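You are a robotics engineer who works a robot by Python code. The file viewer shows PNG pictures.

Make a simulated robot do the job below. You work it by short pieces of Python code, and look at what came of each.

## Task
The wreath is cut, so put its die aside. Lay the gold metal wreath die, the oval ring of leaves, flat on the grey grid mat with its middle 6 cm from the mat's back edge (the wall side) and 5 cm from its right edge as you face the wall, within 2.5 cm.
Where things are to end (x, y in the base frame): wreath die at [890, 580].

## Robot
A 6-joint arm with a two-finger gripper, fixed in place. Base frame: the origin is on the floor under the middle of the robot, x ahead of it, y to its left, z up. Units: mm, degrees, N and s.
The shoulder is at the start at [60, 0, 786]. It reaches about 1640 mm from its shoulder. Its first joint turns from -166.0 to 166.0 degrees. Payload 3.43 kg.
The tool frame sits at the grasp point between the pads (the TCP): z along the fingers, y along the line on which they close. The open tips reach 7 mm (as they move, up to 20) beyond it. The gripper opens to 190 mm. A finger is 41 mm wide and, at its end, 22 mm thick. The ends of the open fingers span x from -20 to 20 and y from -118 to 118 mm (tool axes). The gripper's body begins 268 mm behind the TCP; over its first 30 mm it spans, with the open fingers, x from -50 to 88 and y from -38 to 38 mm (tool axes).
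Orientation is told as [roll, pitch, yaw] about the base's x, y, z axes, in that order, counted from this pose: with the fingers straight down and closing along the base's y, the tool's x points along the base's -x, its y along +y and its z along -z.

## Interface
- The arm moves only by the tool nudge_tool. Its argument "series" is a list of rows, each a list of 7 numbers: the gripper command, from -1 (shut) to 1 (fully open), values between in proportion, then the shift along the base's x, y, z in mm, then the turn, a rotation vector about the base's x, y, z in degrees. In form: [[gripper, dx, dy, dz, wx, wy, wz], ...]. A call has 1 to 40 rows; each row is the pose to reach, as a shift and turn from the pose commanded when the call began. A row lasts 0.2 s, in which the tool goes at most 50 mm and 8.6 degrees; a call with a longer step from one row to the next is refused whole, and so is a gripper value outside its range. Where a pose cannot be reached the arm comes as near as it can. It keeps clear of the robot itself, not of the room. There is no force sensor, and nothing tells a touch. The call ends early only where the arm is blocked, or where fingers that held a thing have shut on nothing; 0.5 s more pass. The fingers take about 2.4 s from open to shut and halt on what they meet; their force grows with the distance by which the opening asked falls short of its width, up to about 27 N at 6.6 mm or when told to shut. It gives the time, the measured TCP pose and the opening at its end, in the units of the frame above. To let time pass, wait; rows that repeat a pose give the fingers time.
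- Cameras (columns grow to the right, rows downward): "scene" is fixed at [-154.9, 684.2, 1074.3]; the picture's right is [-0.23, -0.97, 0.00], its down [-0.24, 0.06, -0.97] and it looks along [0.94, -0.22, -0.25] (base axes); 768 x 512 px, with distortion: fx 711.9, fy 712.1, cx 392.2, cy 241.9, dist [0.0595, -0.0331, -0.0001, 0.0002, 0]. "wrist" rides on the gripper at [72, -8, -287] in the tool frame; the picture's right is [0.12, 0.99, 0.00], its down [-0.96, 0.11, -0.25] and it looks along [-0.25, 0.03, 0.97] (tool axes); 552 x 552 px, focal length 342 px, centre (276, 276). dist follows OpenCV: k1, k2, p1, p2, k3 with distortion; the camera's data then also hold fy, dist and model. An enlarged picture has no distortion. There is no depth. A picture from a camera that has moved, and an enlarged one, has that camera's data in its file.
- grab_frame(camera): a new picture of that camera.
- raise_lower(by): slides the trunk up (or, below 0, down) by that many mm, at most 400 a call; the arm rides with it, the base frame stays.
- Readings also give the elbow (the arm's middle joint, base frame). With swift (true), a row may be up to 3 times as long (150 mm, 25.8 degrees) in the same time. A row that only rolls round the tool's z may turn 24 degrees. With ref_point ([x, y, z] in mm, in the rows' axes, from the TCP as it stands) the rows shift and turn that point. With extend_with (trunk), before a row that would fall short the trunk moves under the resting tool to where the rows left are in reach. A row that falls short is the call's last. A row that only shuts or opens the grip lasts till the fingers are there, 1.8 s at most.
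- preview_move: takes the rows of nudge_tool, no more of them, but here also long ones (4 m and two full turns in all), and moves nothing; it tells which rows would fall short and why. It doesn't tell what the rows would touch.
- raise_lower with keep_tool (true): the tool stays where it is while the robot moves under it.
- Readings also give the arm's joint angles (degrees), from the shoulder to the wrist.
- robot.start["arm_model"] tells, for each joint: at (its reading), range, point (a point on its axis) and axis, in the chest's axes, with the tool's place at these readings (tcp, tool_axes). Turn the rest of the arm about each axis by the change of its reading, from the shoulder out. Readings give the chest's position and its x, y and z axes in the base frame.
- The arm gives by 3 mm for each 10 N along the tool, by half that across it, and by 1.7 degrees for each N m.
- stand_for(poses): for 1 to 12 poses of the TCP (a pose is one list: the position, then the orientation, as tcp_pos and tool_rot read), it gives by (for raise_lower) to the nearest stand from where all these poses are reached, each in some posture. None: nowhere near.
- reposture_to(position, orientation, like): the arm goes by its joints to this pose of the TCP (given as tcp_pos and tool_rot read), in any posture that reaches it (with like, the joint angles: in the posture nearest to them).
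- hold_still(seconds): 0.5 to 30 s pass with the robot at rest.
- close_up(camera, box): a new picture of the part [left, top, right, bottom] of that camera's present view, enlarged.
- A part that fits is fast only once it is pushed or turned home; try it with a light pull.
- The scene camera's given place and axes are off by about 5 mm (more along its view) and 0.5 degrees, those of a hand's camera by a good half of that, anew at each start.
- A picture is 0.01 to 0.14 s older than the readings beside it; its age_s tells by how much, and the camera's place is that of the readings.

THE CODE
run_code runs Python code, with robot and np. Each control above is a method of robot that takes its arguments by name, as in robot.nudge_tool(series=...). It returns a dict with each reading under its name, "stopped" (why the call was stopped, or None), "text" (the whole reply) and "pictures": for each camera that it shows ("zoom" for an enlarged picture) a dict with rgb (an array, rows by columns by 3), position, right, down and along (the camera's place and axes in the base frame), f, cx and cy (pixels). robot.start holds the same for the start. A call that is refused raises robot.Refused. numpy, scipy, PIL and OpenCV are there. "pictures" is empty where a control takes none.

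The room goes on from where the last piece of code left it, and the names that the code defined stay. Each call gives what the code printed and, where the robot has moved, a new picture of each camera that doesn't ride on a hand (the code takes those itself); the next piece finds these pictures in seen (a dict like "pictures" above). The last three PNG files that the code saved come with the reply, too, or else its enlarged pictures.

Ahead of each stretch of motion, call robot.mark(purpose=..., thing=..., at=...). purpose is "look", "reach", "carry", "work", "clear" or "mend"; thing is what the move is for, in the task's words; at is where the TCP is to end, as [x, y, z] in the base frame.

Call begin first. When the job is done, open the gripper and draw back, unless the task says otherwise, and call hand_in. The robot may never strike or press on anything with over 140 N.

Request:
begin()

```text
The code runs in /workdir/runs/start0.
time: 0.0
tcp_pos: [420.1, 619.0, 951.4]
tool_rot: [0.1, 0.1, 0.1]
opening: 189.9
joint angles: [-59.8, 13.3, 0.0, 92.8, 0.0, 73.8, 59.8]
elbow: [164.2, 182.2, 1465.4]
trunk travel left (down, up): [-161.0, 79.0]
chest position: [0.1, 0.3, 786.6]
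chest axes: [[1.0, 0.0004, 0.0], [-0.0004, 1.0, -0.0003], [0.0, 0.0003, 1.0]]
at 0 s; pictures: scene
```

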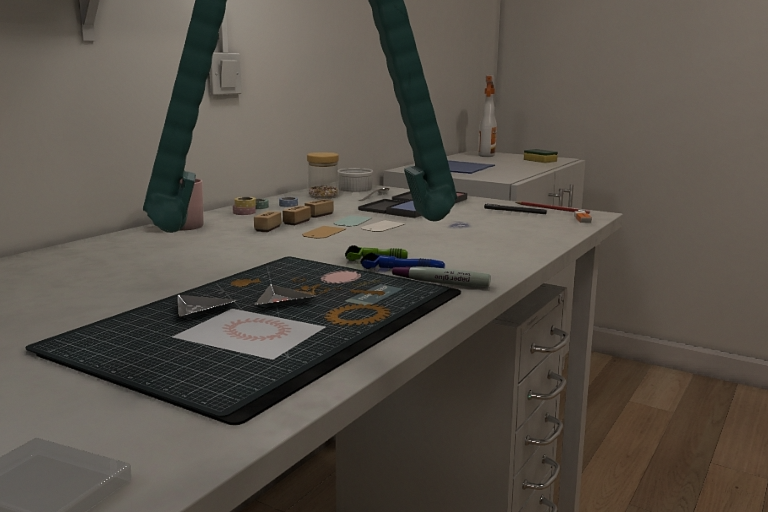

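```python
print({k:v for k,v in robot.start.items() if k not in('pictures',)})
from PIL import Image
r=robot.grab_frame(camera='wrist')
W0=r['pictures']['wrist']
print({k:v for k,v in W0.items() if k!='rgb'})
Image.fromarray(W0['rgb']).resize((1104,1104),Image.LANCZOS).save('w0.png')
r=robot.close_up(camera='scene',box=[200,230,500,430])
Z=r['pictures']['zoom']; print({k:v for k,v in Z.items() if k!='rgb'}, Z['rgb'].shape)
Image.fromarray(Z['rgb']).save('z0.png')
S0=robot.start['pictures']['scene']; print({k:v for k,v in S0.items() if k!='rgb'})
```

```text
{'stopped': None, 'text': 'time: 0.0\ntcp_pos: [420.1, 619.0, 951.4]\ntool_rot: [0.1, 0.1, 0.1]\nopening: 189.9\njoint angles: [-59.8, 13.3, 0.0, 92.8, 0.0, 73.8, 59.8]\nelbow: [164.2, 182.2, 1465.4]\ntrunk travel left (down, up): [-161.0, 79.0]\nchest position: [0.1, 0.3, 786.6]\nchest axes: [[1.0, 0.0004, 0.0], [-0.0004, 1.0, -0.0003], [0.0, 0.0003, 1.0]]', 'time': 0.0, 'tcp_pos': [420.1, 619.0, 951.4], 'tool_rot': [0.1, 0.1, 0.1], 'opening': 189.9, 'joint angles': [-59.8, 13.3, 0.0, 92.8, 0.0, 73.8, 59.8], 'elbow': [164.2, 182.2, 1465.4], 'trunk travel left (down, up)': [-161.0, 79.0], 'chest position': [0.1, 0.3, 786.6], 'chest axes': [[1.0, 0.0004, 0.0], [-0.0004, 1.0, -0.0003], [0.0, 0.0003, 1.0]], 'arm_model': {'at': [-59.78, 13.32, 0.0, 92.84, 0.0, 73.84, 59.75], 'range': [[-164.0, 164.0], [-84.0, 118.0], [0.0, 0.0], [2.0, 147.0], [-164.0, 164.0], [-115.0, 115.0], [-172.0, 172.0]], 'point': [[60.0, -0.2, -214.3], [60.0, -0.2, 0.1], [84.6, 42.0, 206.7], [165.3, 180.5, 677.8], [251.2, 328.0, 677.9], [419.7, 617.2, 581.0], [419.7, 617.2, 511.0]], 'axis': [[0.0, 0.0003, -1.0], [-0.8641, 0.5033, 0.0001], [0.0, 0.0, 0.0], [-0.8641, 0.5033, 0.0001], [0.4834, 0.83, -0.2781], [-0.8641, 0.5033, 0.0001], [0.0, 0.0003, -1.0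]], 'slides': [False, False, False, False, False, False, False], 'tcp': [419.7, 617.3, 166.0], 'tool_axes': [[-1.0, -0.0005, 0.0], [-0.0005, 1.0, 0.0003], [0.0, 0.0003, -1.0]]}}
{'position': array([ 348.1,  609.8, 1240.9]), 'right': array([-0.1199,  0.9928, -0.0017]), 'down': array([0.9621, 0.1166, 0.2465]), 'along': array([ 0.2449,  0.0279, -0.9692]), 'f': 342.2, 'cx': 276.0, 'cy': 276.0, 'age_s': 0.032}
{'position': array([-154.9,  684.2, 1074.3]), 'right': array([-0.2298, -0.9732,  0.    ]), 'down': array([-0.2434,  0.0575, -0.9682]), 'along': array([ 0.9423, -0.2225, -0.2501]), 'f': 1828.3, 'cx': 491.5, 'cy': 30.6, 'age_s': 0.028} (512, 768, 3)
{'position': array([-154.9,  684.2, 1074.3]), 'right': array([-0.2298, -0.9732,  0.    ]), 'down': array([-0.2434,  0.0575, -0.9682]), 'along': array([ 0.9423, -0.2225, -0.2501]), 'f': 711.9, 'cx': 392.2, 'cy': 241.9, 'fy': 712.1, 'dist': array([ 0.0595, -0.0331, -0.0001,  0.0002,  0.    ]), 'model': 'radial', 'age_s': 0.028}
at 0 s; pictures: w0.png, z0.png
```

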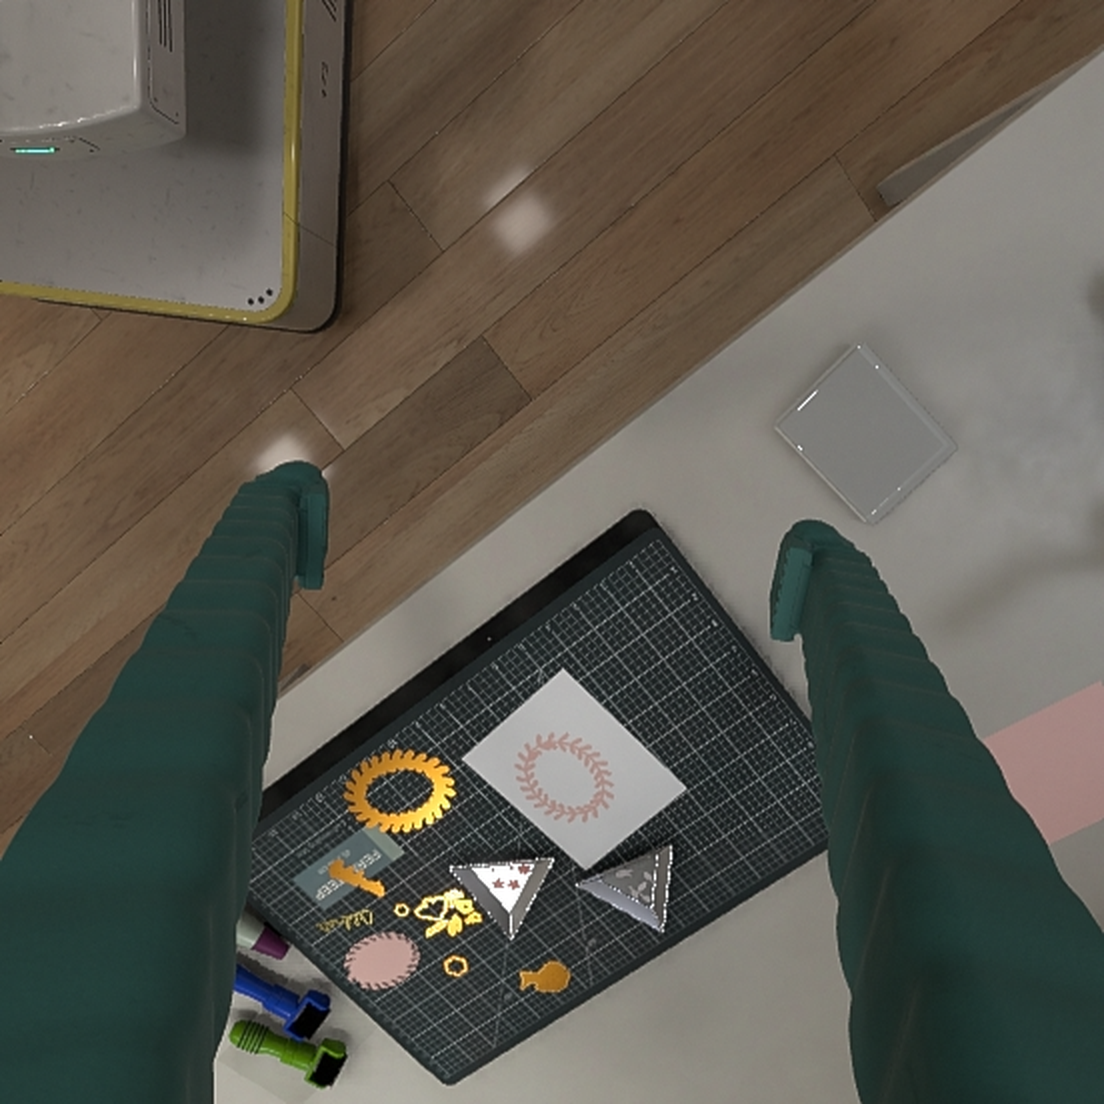

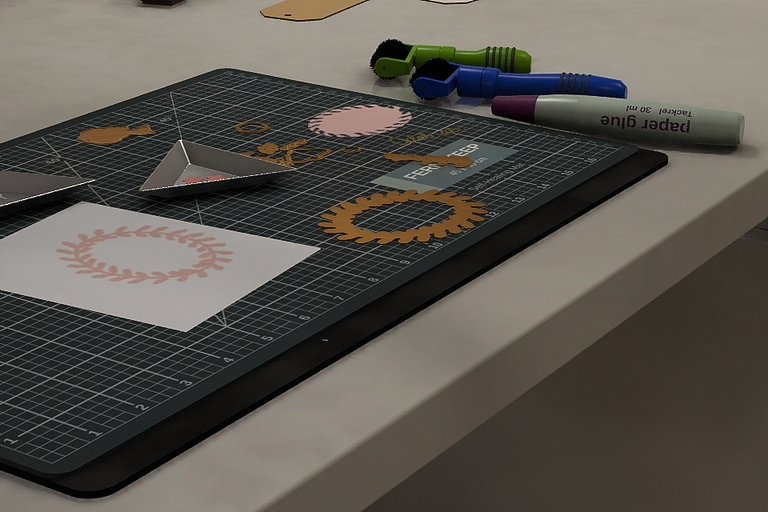

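```python
r=robot.close_up(camera='wrist',box=[150,345,250,445]); ZW=r['pictures']['zoom']; Image.fromarray(ZW['rgb']).save('zw.png'); print({k:v for k,v in ZW.items() if k!='rgb'}, ZW['rgb'].shape)
r=robot.close_up(camera='scene',box=[300,275,420,355]); ZS=r['pictures']['zoom']; Image.fromarray(ZS['rgb']).save('zs.png'); print({k:v for k,v in ZS.items() if k!='rgb'})
r=robot.close_up(camera='wrist',box=[110,310,352,552]); ZW2=r['pictures']['zoom']; Image.fromarray(ZW2['rgb']).resize((1104,1104),Image.LANCZOS).save('zw2.png'); print({k:v for k,v in ZW2.items() if k!='rgb'}, ZW2['rgb'].shape)
```

```text
{'position': array([ 348.1,  609.8, 1240.9]), 'right': array([-0.1199,  0.9928, -0.0017]), 'down': array([0.9621, 0.1166, 0.2465]), 'along': array([ 0.2449,  0.0279, -0.9692]), 'f': 1888.7, 'cx': 695.5, 'cy': -380.9, 'age_s': 0.032} (552, 552, 3)
{'position': array([-154.9,  684.2, 1074.3]), 'right': array([-0.2298, -0.9732,  0.    ]), 'down': array([-0.2434,  0.0575, -0.9682]), 'along': array([ 0.9423, -0.2225, -0.2501]), 'f': 4559.4, 'cx': 589.9, 'cy': -211.7, 'age_s': 0.028}
{'position': array([ 348.1,  609.8, 1240.9]), 'right': array([-0.1199,  0.9928, -0.0017]), 'down': array([0.9621, 0.1166, 0.2465]), 'along': array([ 0.2449,  0.0279, -0.9692]), 'f': 780.5, 'cx': 378.6, 'cy': -77.6, 'age_s': 0.032} (552, 552, 3)
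at 0 s; pictures: zw.png, zs.png, zw2.png
```

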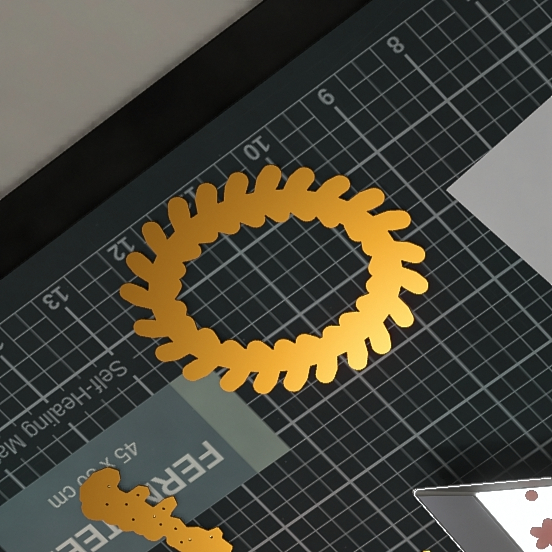

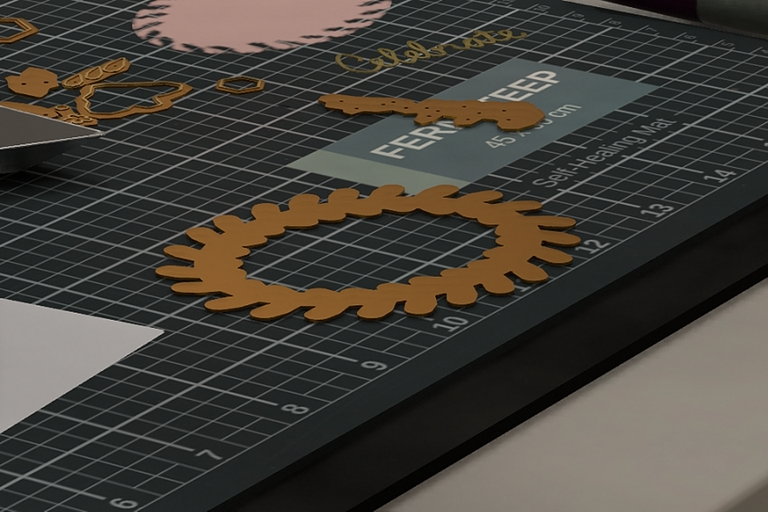

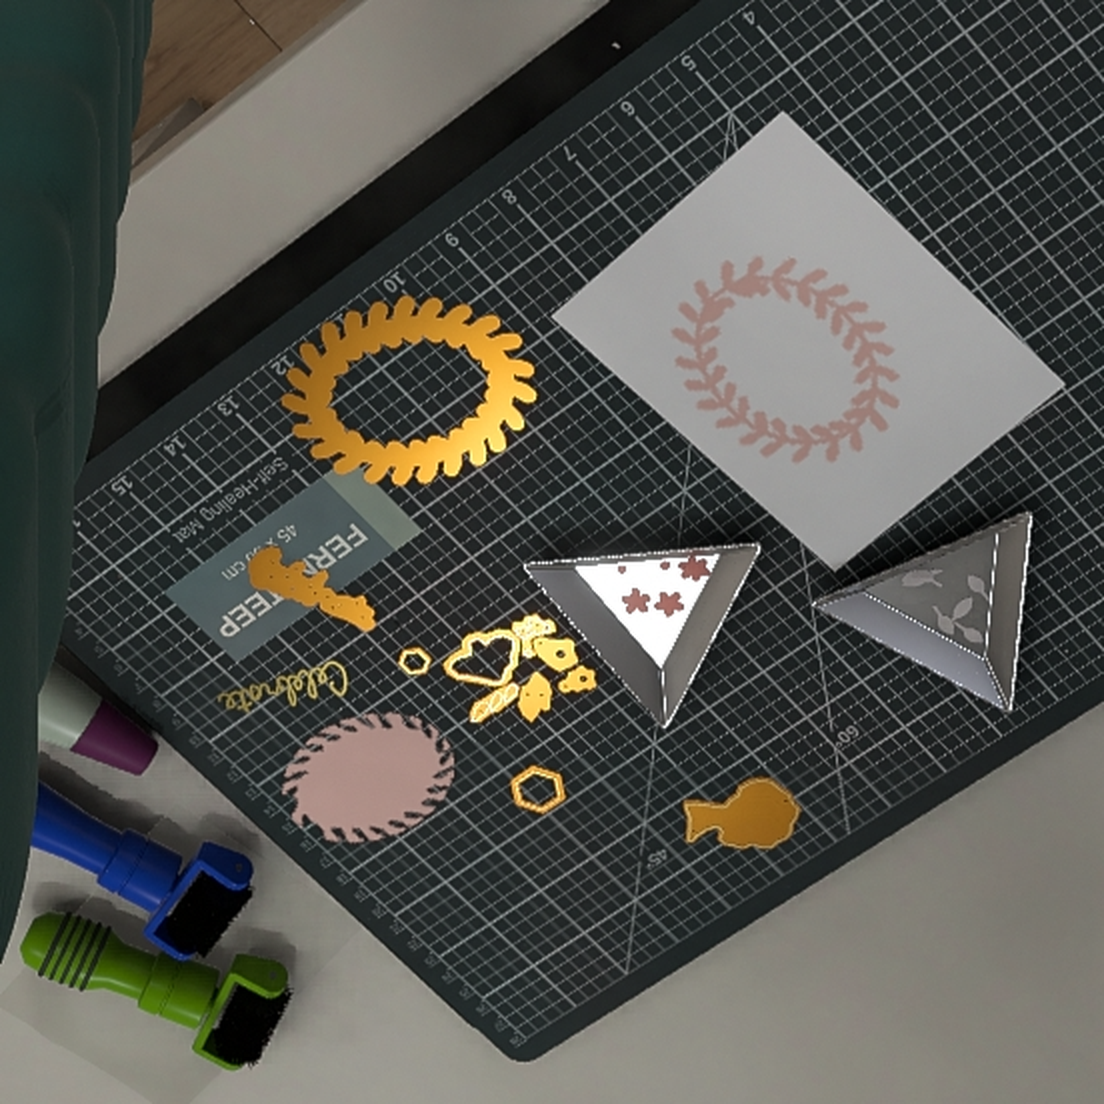

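```python
import cv2
def ray(P,u,v):
    if 'dist' in P and P.get('dist') is not None:
        K=np.array([[P['f'],0,P['cx']],[0,P.get('fy',P['f']),P['cy']],[0,0,1]])
        x,y=cv2.undistortPoints(np.array([[[u,v]]],float),K,np.array(P['dist']))[0,0]
    else:
        x,y=(u-P['cx'])/P['f'],(v-P['cy'])/P['f']
    d=x*np.array(P['right'])+y*np.array(P['down'])+np.array(P['along'])
    return np.array(P['position'],float),d/np.linalg.norm(d)
def tri(*rs):
    A=np.zeros((3,3));b=np.zeros(3)
    for o,d in rs:
        M=np.eye(3)-np.outer(d,d);A+=M;b+=M@o
    p=np.linalg.solve(A,b)
    return p,[np.linalg.norm(np.cross(p-o,d)) for o,d in rs]
def onz(P,u,v,z):
    o,d=ray(P,u,v);return o+d*(z-o[2])/d[2]
def proj(P,X):
    X=np.atleast_2d(X)-np.array(P['position'])
    x=X@np.array(P['right']);y=X@np.array(P['down']);z=X@np.array(P['along'])
    x=x/z;y=y/z
    if P.get('dist') is not None:
        k1,k2,p1,p2,k3=P['dist'];r2=x*x+y*y;s=1+k1*r2+k2*r2*r2+k3*r2**3
        x,y=x*s+2*p1*x*y+p2*(r2+2*x*x),y*s+p1*(r2+2*y*y)+2*p2*x*y
    return np.stack([P['cx']+P['f']*x,P['cy']+P.get('fy',P['f'])*y],-1)
def top(P,z,x0,x1,y0,y1,s):
    # image: col = +x, row = -y
    xs=np.arange(x0,x1,1/s);ys=np.arange(y1,y0,-1/s)
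    X,Y=np.meshgrid(xs,ys)
    uv=proj(P,np.stack([X.ravel(),Y.ravel(),np.full(X.size,z)],-1)).astype(np.float32)
    return cv2.remap(P['rgb'],uv[:,0].reshape(X.shape),uv[:,1].reshape(X.shape),cv2.INTER_CUBIC)
prs={'card right':((ZS,164,330),(ZW,447,190)),
'label c':((ZS,288,166),(ZW,290,448)),
'card near':((Z,186,331),(ZW2,783/2,111/2)),
'card far':((Z,83,202),(ZW2,836/2,570/2)),
'mat back right':((Z,222,68),(ZW2,521/2,1062/2)),
'card left':((S0,173,337),(ZW2,1065/2,383/2)),
'mat front left':((Z,55,477),(W0,656/2,526/2)),
'speck':((Z,325,340),(ZW2,616/2,45/2)),
'hex':((ZS,240,84),(ZW2,414/2,660/2)),
}
for k,(a,b) in prs.items():
    p,e=tri(ray(*a),ray(*b));print(k,p.round(1),np.round(e,1))
```

```text
card right [643.4 575.7 762.4] [2. 2.]
label c [734.9 536.8 760.7] [1.8 1.8]
card near [557.6 644.4 764.1] [1.6 1.6]
card far [731.7 684.1 762.9] [0.4 0.4]
mat back right [976.1 591.9 759.8] [1.6 1.6]
card left [645.6 751.9 765.1] [0.1 0.1]
mat front left [440.9 697.  764.7] [2.4 2.4]
speck [542.5 588.  761.1] [2.3 2.3]
hex [790.3 537.9 761. ] [2.1 2.1]
at 0 s; pictures: none, as the robot has not moved
```

```python
def grid(im,x0,x1,y0,y1,s,step=50):
    im=im.copy()
    for x in range(int(np.ceil(x0/step)*step),x1,step):
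        cv2.line(im,(int((x-x0)*s),0),(int((x-x0)*s),12),(0,255,255),1);cv2.putText(im,str(x),(int((x-x0)*s)+2,24),0,0.45,(0,255,255),1)
    for y in range(int(np.ceil(y0/step)*step),y1,step):
        cv2.line(im,(0,int((y1-y)*s)),(12,int((y1-y)*s)),(0,255,255),1);cv2.putText(im,str(y),(14,int((y1-y)*s)+4),0,0.45,(0,255,255),1)
    return im
a=(400,1050,330,980,1.6)
t=grid(top(W0,762,*a),*a)
cv2.circle(t,(int((890-400)*1.6),int((980-580)*1.6)),int(42*1.6),(255,0,0),1)
Image.fromarray(t).save('t0.png')
a=(580,1000,400,700,2.6)
t=grid(top(ZW2,762,*a),*a)
cv2.circle(t,(int((890-580)*2.6),int((700-580)*2.6)),int(42*2.6),(255,0,0),1)
Image.fromarray(t).save('t1.png')
t=grid(top(Z,762,*a),*a)
cv2.circle(t,(int((890-580)*2.6),int((700-580)*2.6)),int(42*2.6),(255,0,0),1)
Image.fromarray(t).save('t2.png')
```

```text
at 0 s; pictures: t0.png, t1.png, t2.png
```

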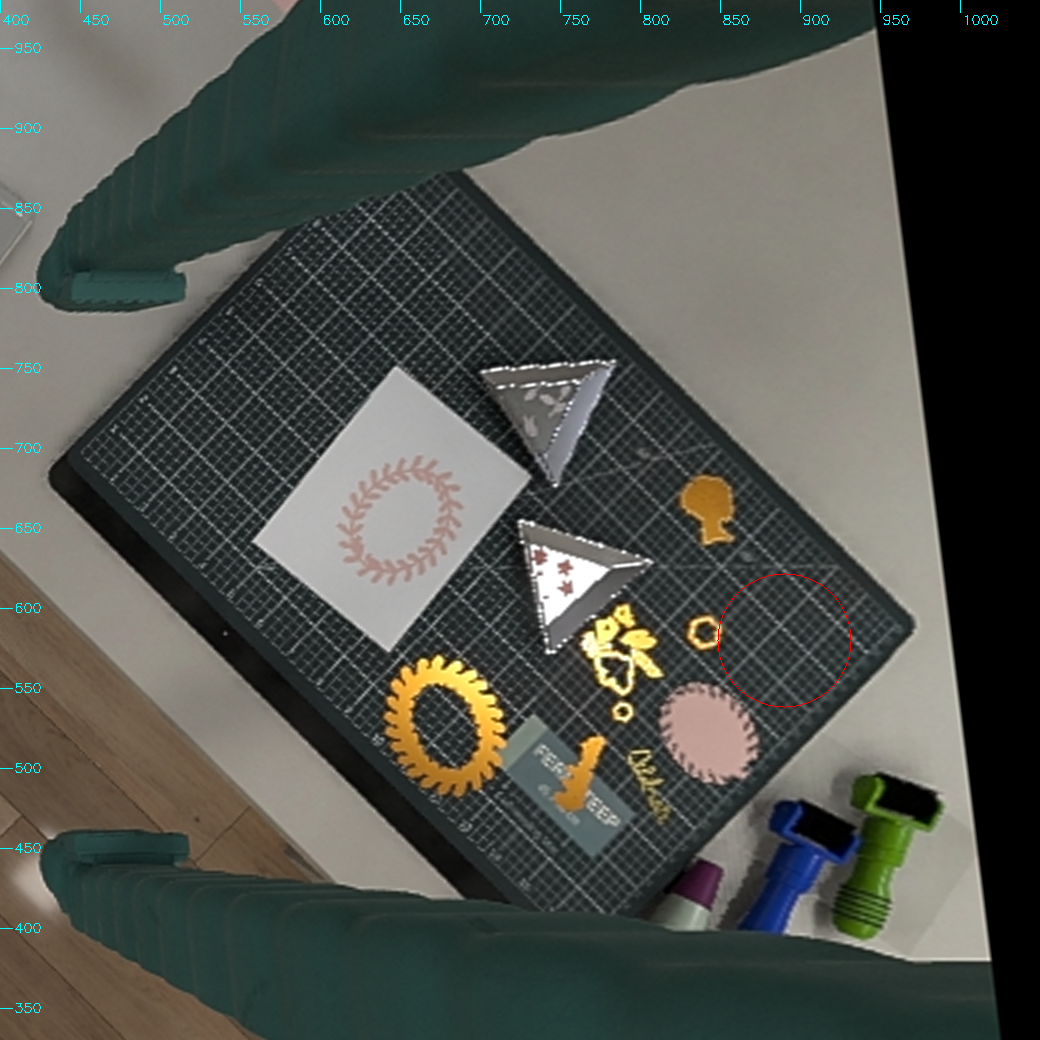

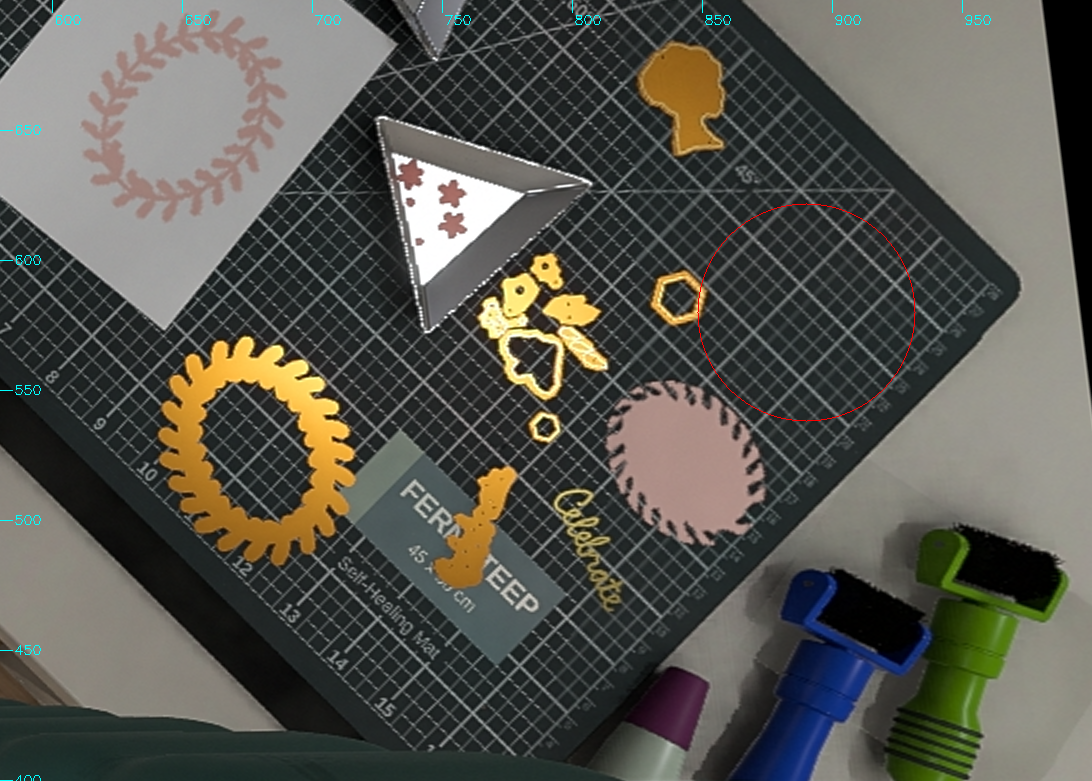

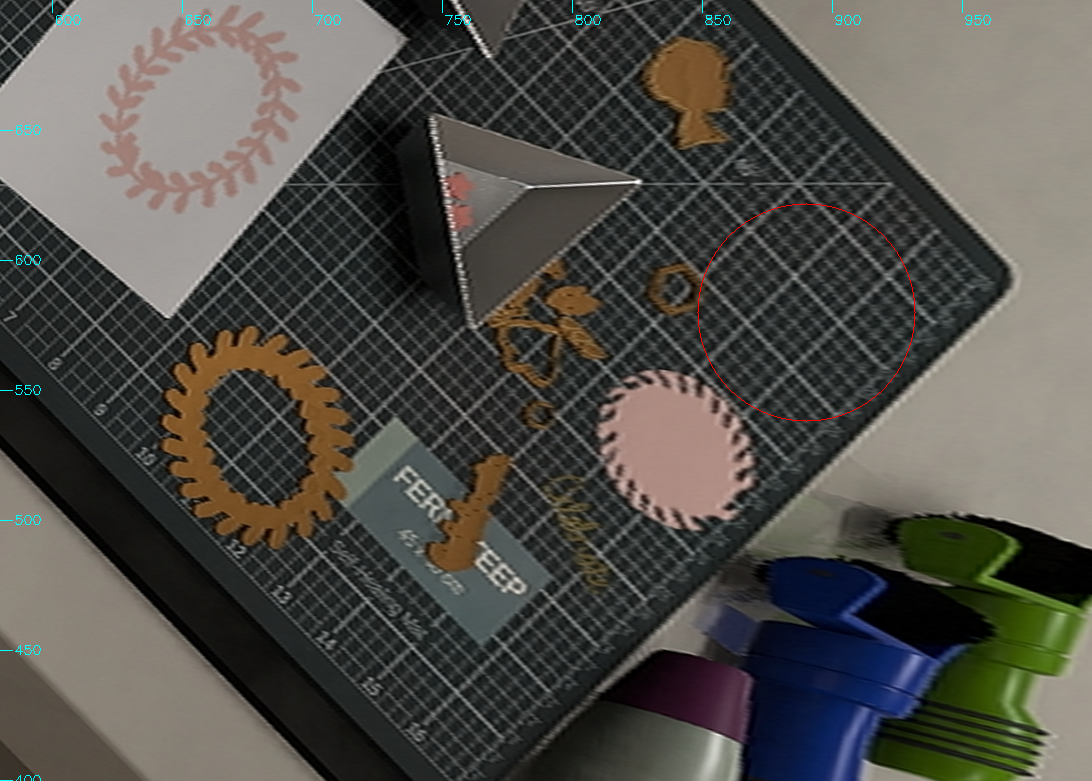

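```python
r=robot.close_up(camera='scene',box=[110,150,245,240]); FL=r['pictures']['zoom']
r=robot.close_up(camera='scene',box=[365,140,500,230]); FR=r['pictures']['zoom']
def br(im,g=0.6): return (255*(im/255.)**g).astype(np.uint8)
Image.fromarray(br(np.hstack([FL['rgb'],FR['rgb']]))).save('f.png')
r=robot.close_up(camera='wrist',box=[95,215,195,315]); WL=r['pictures']['zoom']
r=robot.close_up(camera='wrist',box=[360,240,460,340]); WR=r['pictures']['zoom']
Image.fromarray(br(np.hstack([WL['rgb'],WR['rgb']]))).save('f2.png')
r=robot.close_up(camera='scene',box=[320,290,398,342]); ZD=r['pictures']['zoom']
Image.fromarray(br(ZD['rgb'])).resize((1536,1024),Image.LANCZOS).save('zd.png')
```

```text
at 0 s; pictures: f.png, f2.png, zd.png
```

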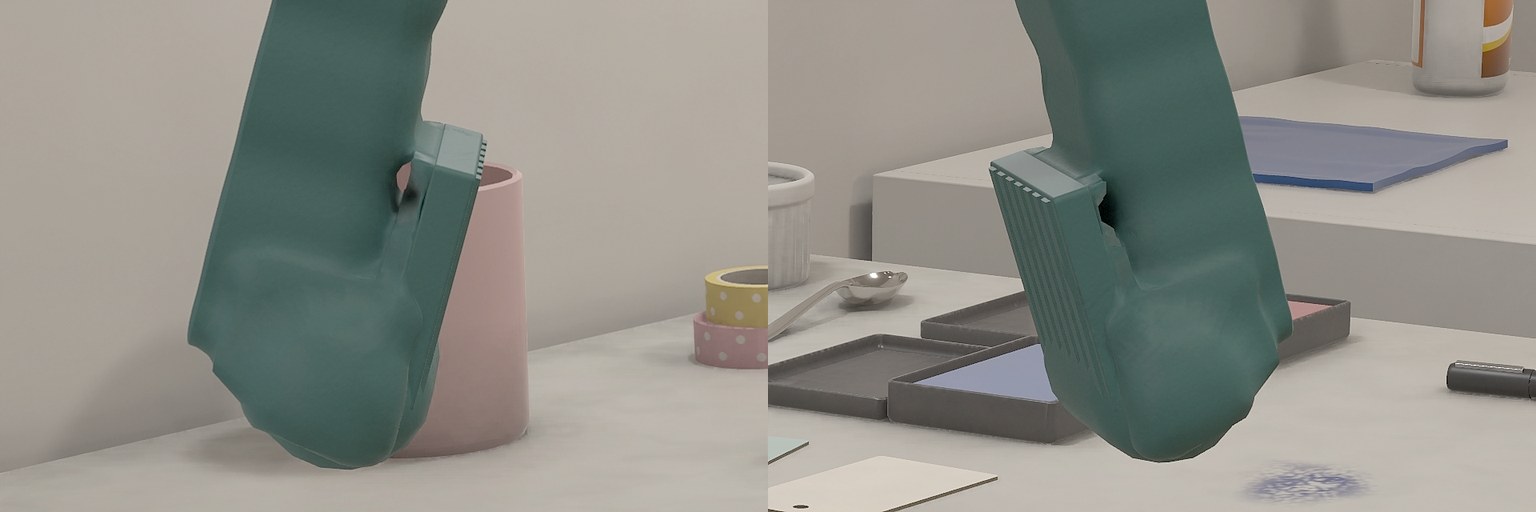

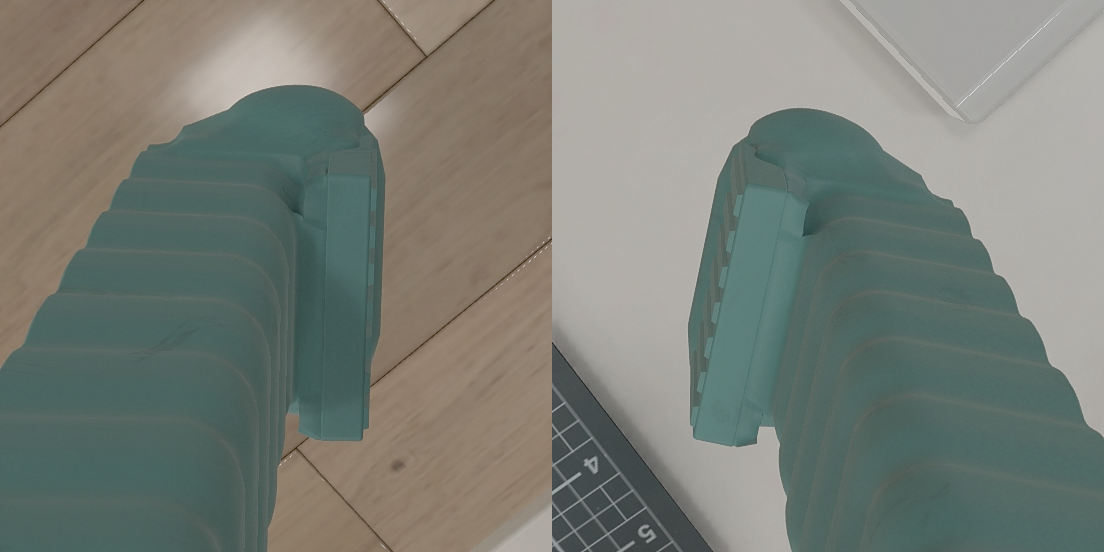

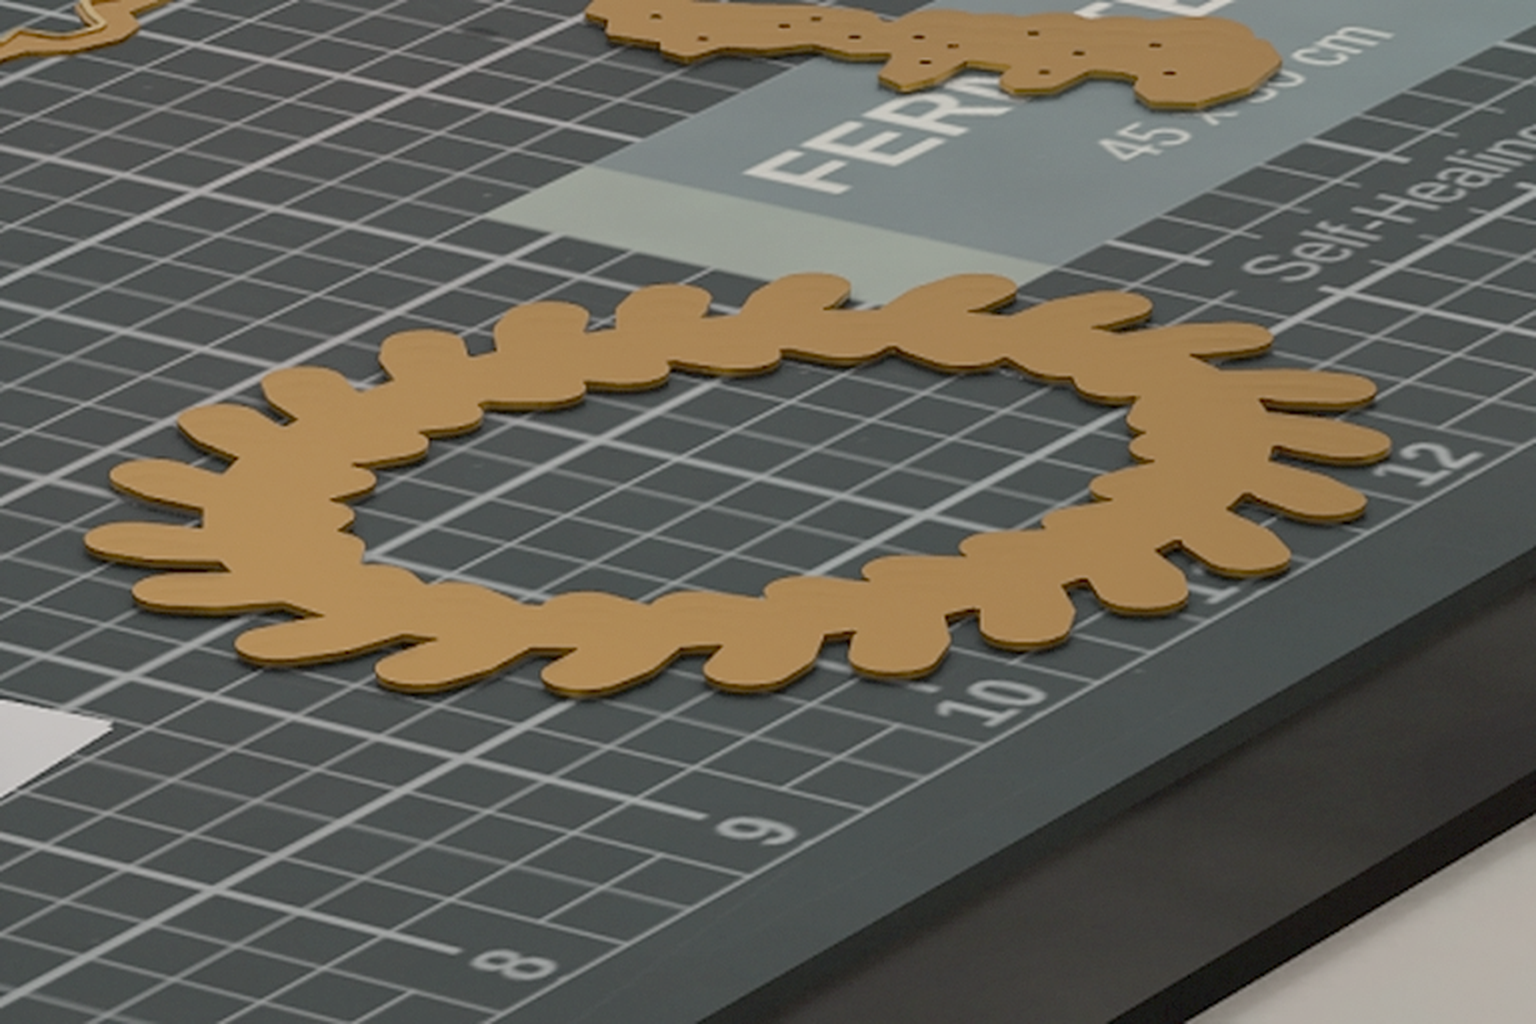

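```python
tcp=np.array([420.1,619,951.4])
def onx(P,u,v,x):
    o,d=ray(P,u,v);return o+d*(x-o[0])/d[0]
for uv in [(487,140),(437,345),(432,400),(415,440),(390,457),(350,468),(320,466),(275,445),(245,415),(212,370),(190,345)]:
    print(uv,(onx(FL,*uv,420.1)-tcp).round(1))
for uv in [(1020,185),(1080,370),(1120,452),(1160,462),(1200,455),(1245,420),(1292,335)]:
    print(uv,(onx(FR,uv[0]-768,uv[1],420.1)-tcp).round(1))
r=robot.close_up(camera='scene',box=[135,190,205,237]); A=r['pictures']['zoom']
r=robot.close_up(camera='scene',box=[397,180,467,227]); B=r['pictures']['zoom']
Image.fromarray(br(np.hstack([A['rgb'],B['rgb']]),0.5)).save('f.png')
r=robot.close_up(camera='scene',box=[180,370,300,450]); C1=r['pictures']['zoom']
r=robot.close_up(camera='scene',box=[390,250,510,330]); C2=r['pictures']['zoom']
Image.fromarray(br(np.hstack([C1['rgb'],C2['rgb']]),0.5)).save('c.png')
r=robot.close_up(camera='scene',box=[10,310,130,390]); C3=r['pictures']['zoom']
r=robot.close_up(camera='scene',box=[230,235,350,315]); C4=r['pictures']['zoom']
Image.fromarray(br(np.hstack([C3['rgb'],C4['rgb']]),0.5)).save('c2.png')
```

```text
(487, 140) [ 0. 87. 34.]
(437, 345) [ 0.  95.6  5.6]
(432, 400) [ 0.  96.8 -2.2]
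(415, 440) [ 0.  99.5 -7.7]
(390, 457) [  0. 103. -10.]
(350, 468) [  0.  108.5 -11.3]
(320, 466) [  0.  112.4 -10.7]
(275, 445) [  0.  118.1  -7.4]
(245, 415) [  0.  121.7  -3. ]
(212, 370) [  0.  125.6   3.6]
(190, 345) [  0.  128.1   7.2]
(1020, 185) [  0.  -85.3  29.5]
(1080, 370) [  0.  -94.8   1.3]
(1120, 452) [   0.  -101.2  -11.7]
(1160, 462) [   0.  -107.5  -13.5]
(1200, 455) [   0.  -113.8  -12.8]
(1245, 420) [   0.  -120.8   -7.7]
(1292, 335) [   0.  -128.     5.1]
at 0 s; pictures: f.png, c.png, c2.png
```

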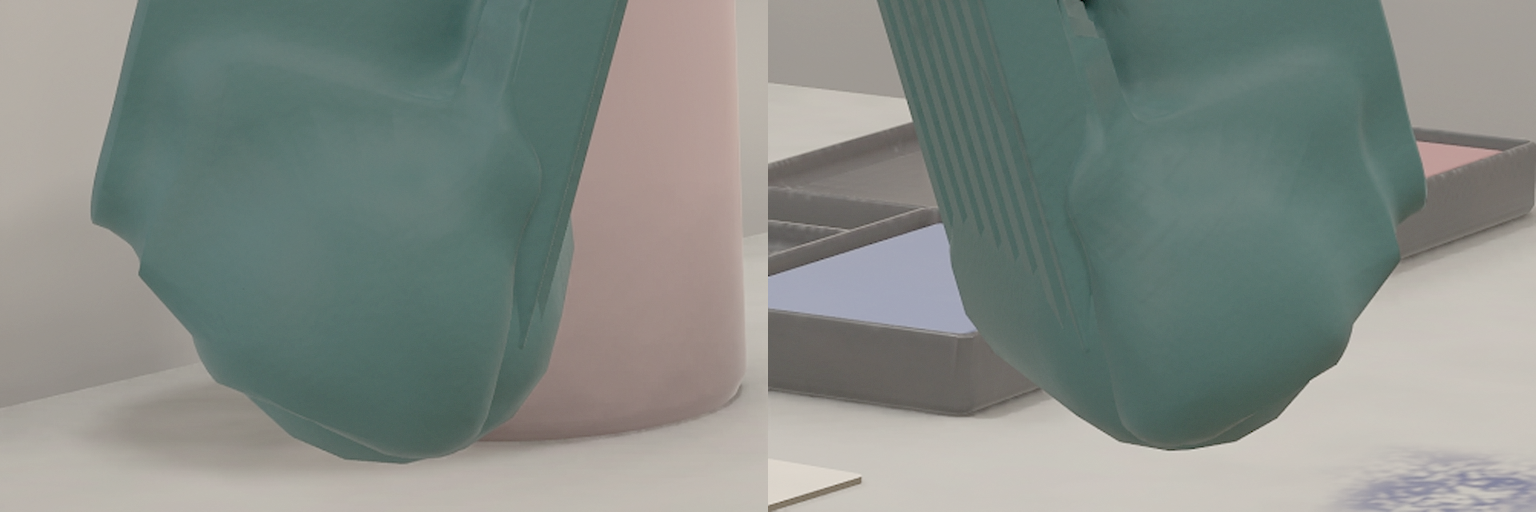

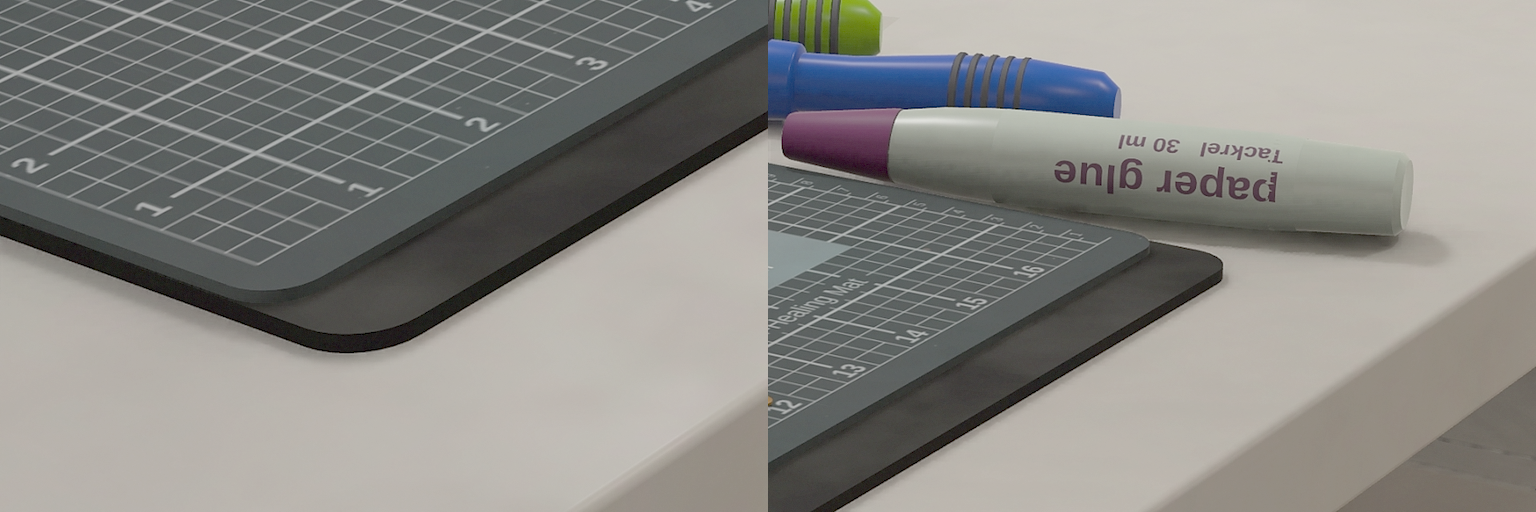

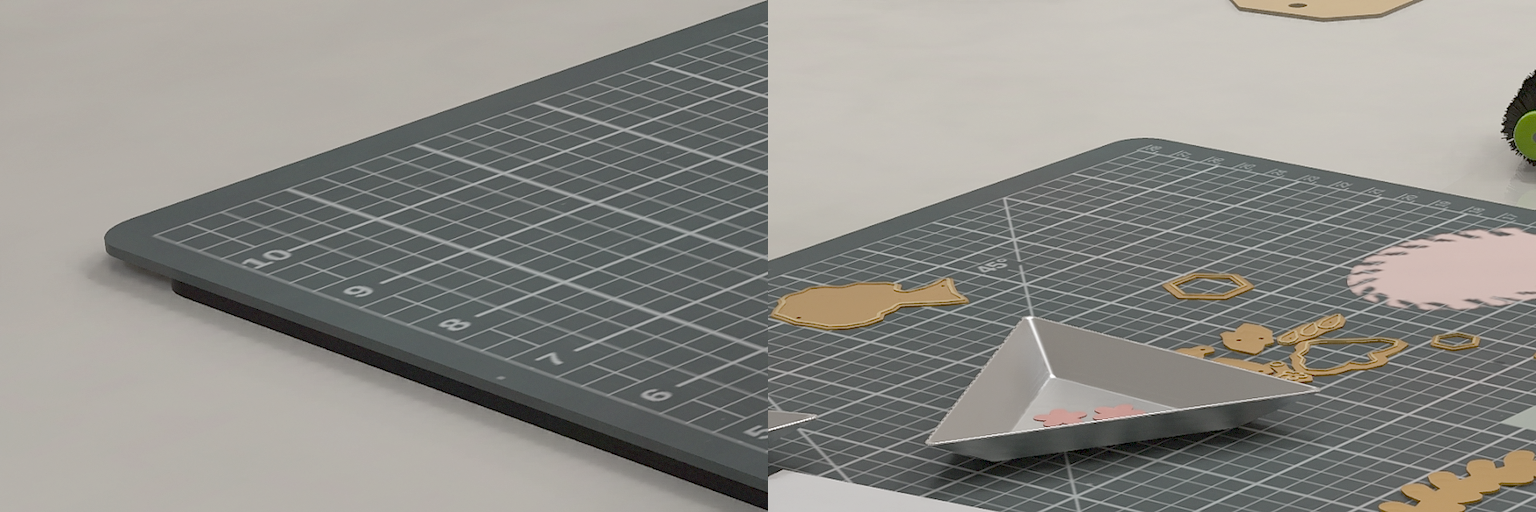

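```python
def die_fit(P,z,c,s=8,R=60,name=None):
    a=(int(c[0]-R),int(c[0]+R),int(c[1]-R),int(c[1]+R),s)
    t=top(P,z,*a).astype(int)
    m=((t[...,0]-t[...,2])>45)&(t[...,0]>t[...,1])
    n,l,st,ce=cv2.connectedComponentsWithStats(m.astype(np.uint8))
    k=1+np.argmax(st[1:,4]); m=(l==k)
    ys,xs=np.nonzero(m);X=np.stack([a[0]+xs/s,a[3]-ys/s],-1)
    cen=X.mean(0);w,v=np.linalg.eigh(np.cov((X-cen).T))
    ang=np.degrees(np.arctan2(v[1,0],v[0,0]))%180
    return cen,ang,X,t.astype(np.uint8),a
cen,ang,X,t,a=die_fit(ZW,768,(675,528))
print(cen,ang,len(X)/64)
for th in range(0,45,5):
    u=np.array([np.cos(np.radians(th)),np.sin(np.radians(th))]);n=np.array([-u[1],u[0]])
    p=(X-cen)@u;q=(X-cen)@n;k=abs(q)<7
    print(th,p[k].min().round(1),q[k][p[k].argmin()].round(1),p[k].max().round(1),q[k][p[k].argmax()].round(1))
Image.fromarray(grid(t,*a,step=10)).save('d.png')
print('tray corner',tri(ray(ZS,103,134),ray(ZW,414,492)))
from scipy.spatial.transform import Rotation as Rot
def g(op): return op/95.-1
def smooth(n): 
    t=np.arange(1,n+1)/n; return t*t*(3-2*t)
cmd=np.array([420.1,619.0,951.4])
tgt=np.array([cen[0],cen[1],825.])
rows=[[g(190+(90-190)*min(1,(i+1)/11)),*((tgt-cmd)*s),0,0,-70*s] for i,s in enumerate(smooth(14))]
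print(robot.preview_move(series=rows)['text'])
```

```text
[674.47224949 528.23026161] 24.27653236330181 2793.375
0 -37.3 6.4 37.3 -1.0
5 -37.1 -1.0 37.1 -4.2
10 -37.0 2.2 36.5 -6.8
15 -36.7 5.5 36.4 -1.6
20 -36.0 -1.0 36.1 -4.3
25 -35.9 2.2 35.8 2.2
30 -36.0 -5.4 35.9 -0.6
35 -36.4 -2.3 36.3 6.5
40 -36.8 -7.0 36.8 4.5
tray corner (array([738.42619445, 574.94824389, 769.44696328]), [np.float64(1.6594250352540034), np.float64(1.6594250352540163)])
every row is in reach
at 0 s; pictures: scene, d.png
```

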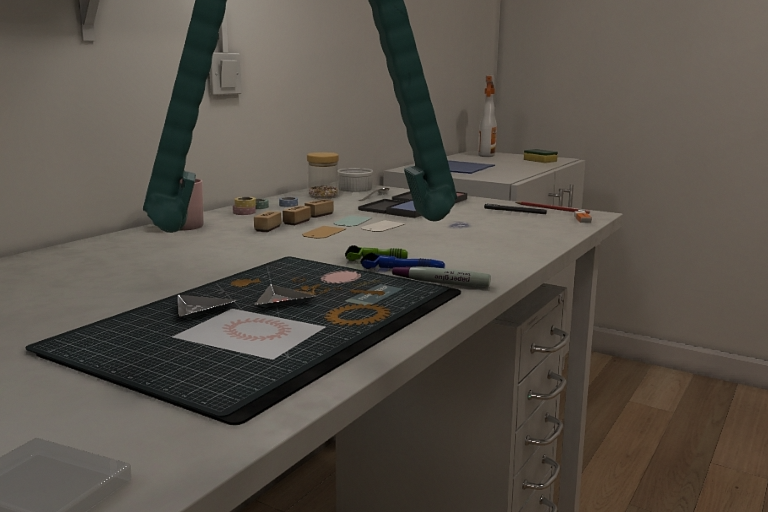

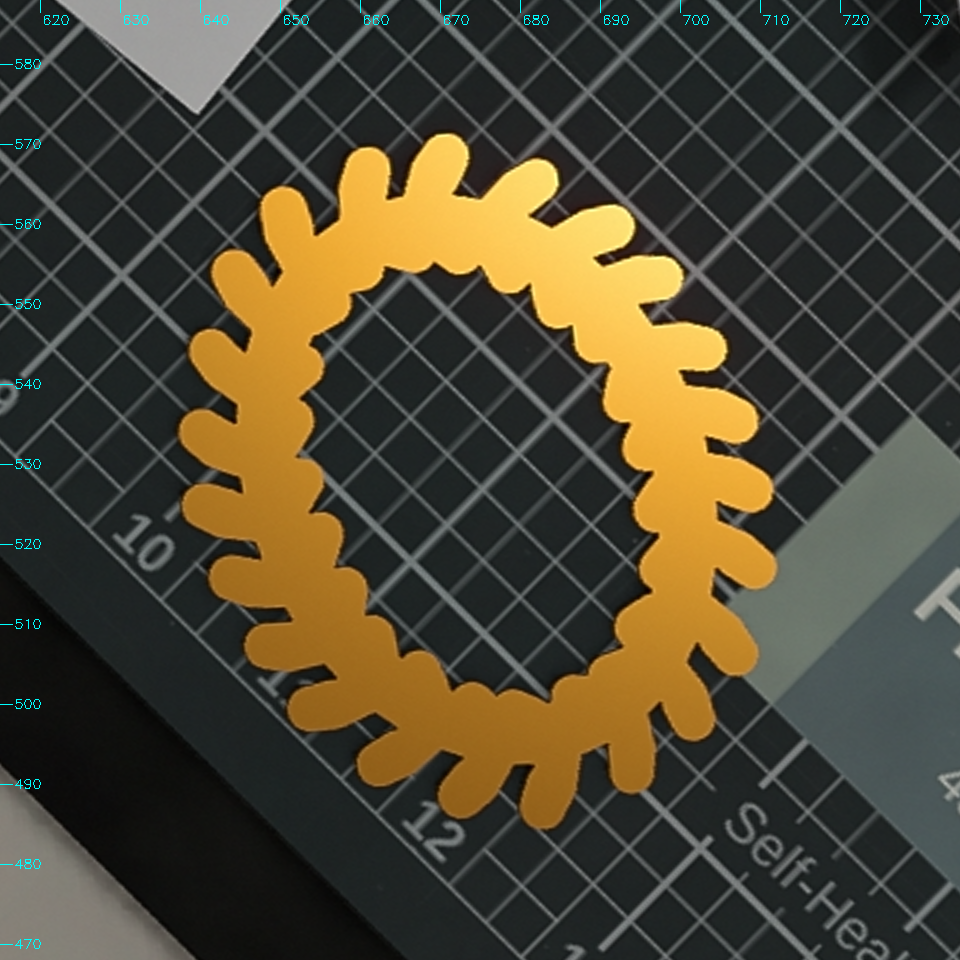

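```python
tgt=np.array([674.5,528.2,815.])
robot.mark(purpose='reach',thing='wreath die',at=[674.5,528.2,785])
rows=[[g(190+(86-190)*min(1,(i+1)/11)),*((tgt-cmd)*s),0,0,-68*s] for i,s in enumerate(smooth(13))]
r=robot.nudge_tool(series=rows); cmd=tgt.copy(); print(r['text'])
R1=r
W1=robot.grab_frame(camera='wrist')['pictures']['wrist']
Image.fromarray(W1['rgb']).resize((1104,1104),Image.LANCZOS).save('w1.png')
print({k:v for k,v in W1.items() if k!='rgb'})
S1=robot.close_up(camera='scene',box=[270,220,450,340])['pictures']['zoom']
Image.fromarray(br(S1['rgb'])).save('s1.png')
```

```text
time: 3.1
tcp_pos: [674.0, 527.2, 815.8]
tool_rot: [-0.1, 0.1, -67.9]
opening: 86.1
joint angles: [-40.6, 23.8, 0.0, 92.5, 0.2, 63.9, 108.5]
elbow: [312.4, 211.0, 1416.2]
joints allow a turn about the tool's z of: [60.0, -280.0]
trunk travel left (down, up): [-161.0, 79.0]
chest position: [0.1, 0.2, 786.6]
chest axes: [[1.0, 0.0, 0.0], [0.0, 1.0, -0.0003], [0.0, 0.0003, 1.0]]
{'position': array([ 638.8,  589.4, 1103.4]), 'right': array([ 0.8757,  0.483 , -0.0021]), 'down': array([ 0.4688, -0.8488,  0.2445]), 'along': array([ 0.1163, -0.215 , -0.9697]), 'f': 342.2, 'cx': 276.0, 'cy': 276.0, 'age_s': 0.045}
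at 3 s; pictures: scene, w1.png, s1.png
```

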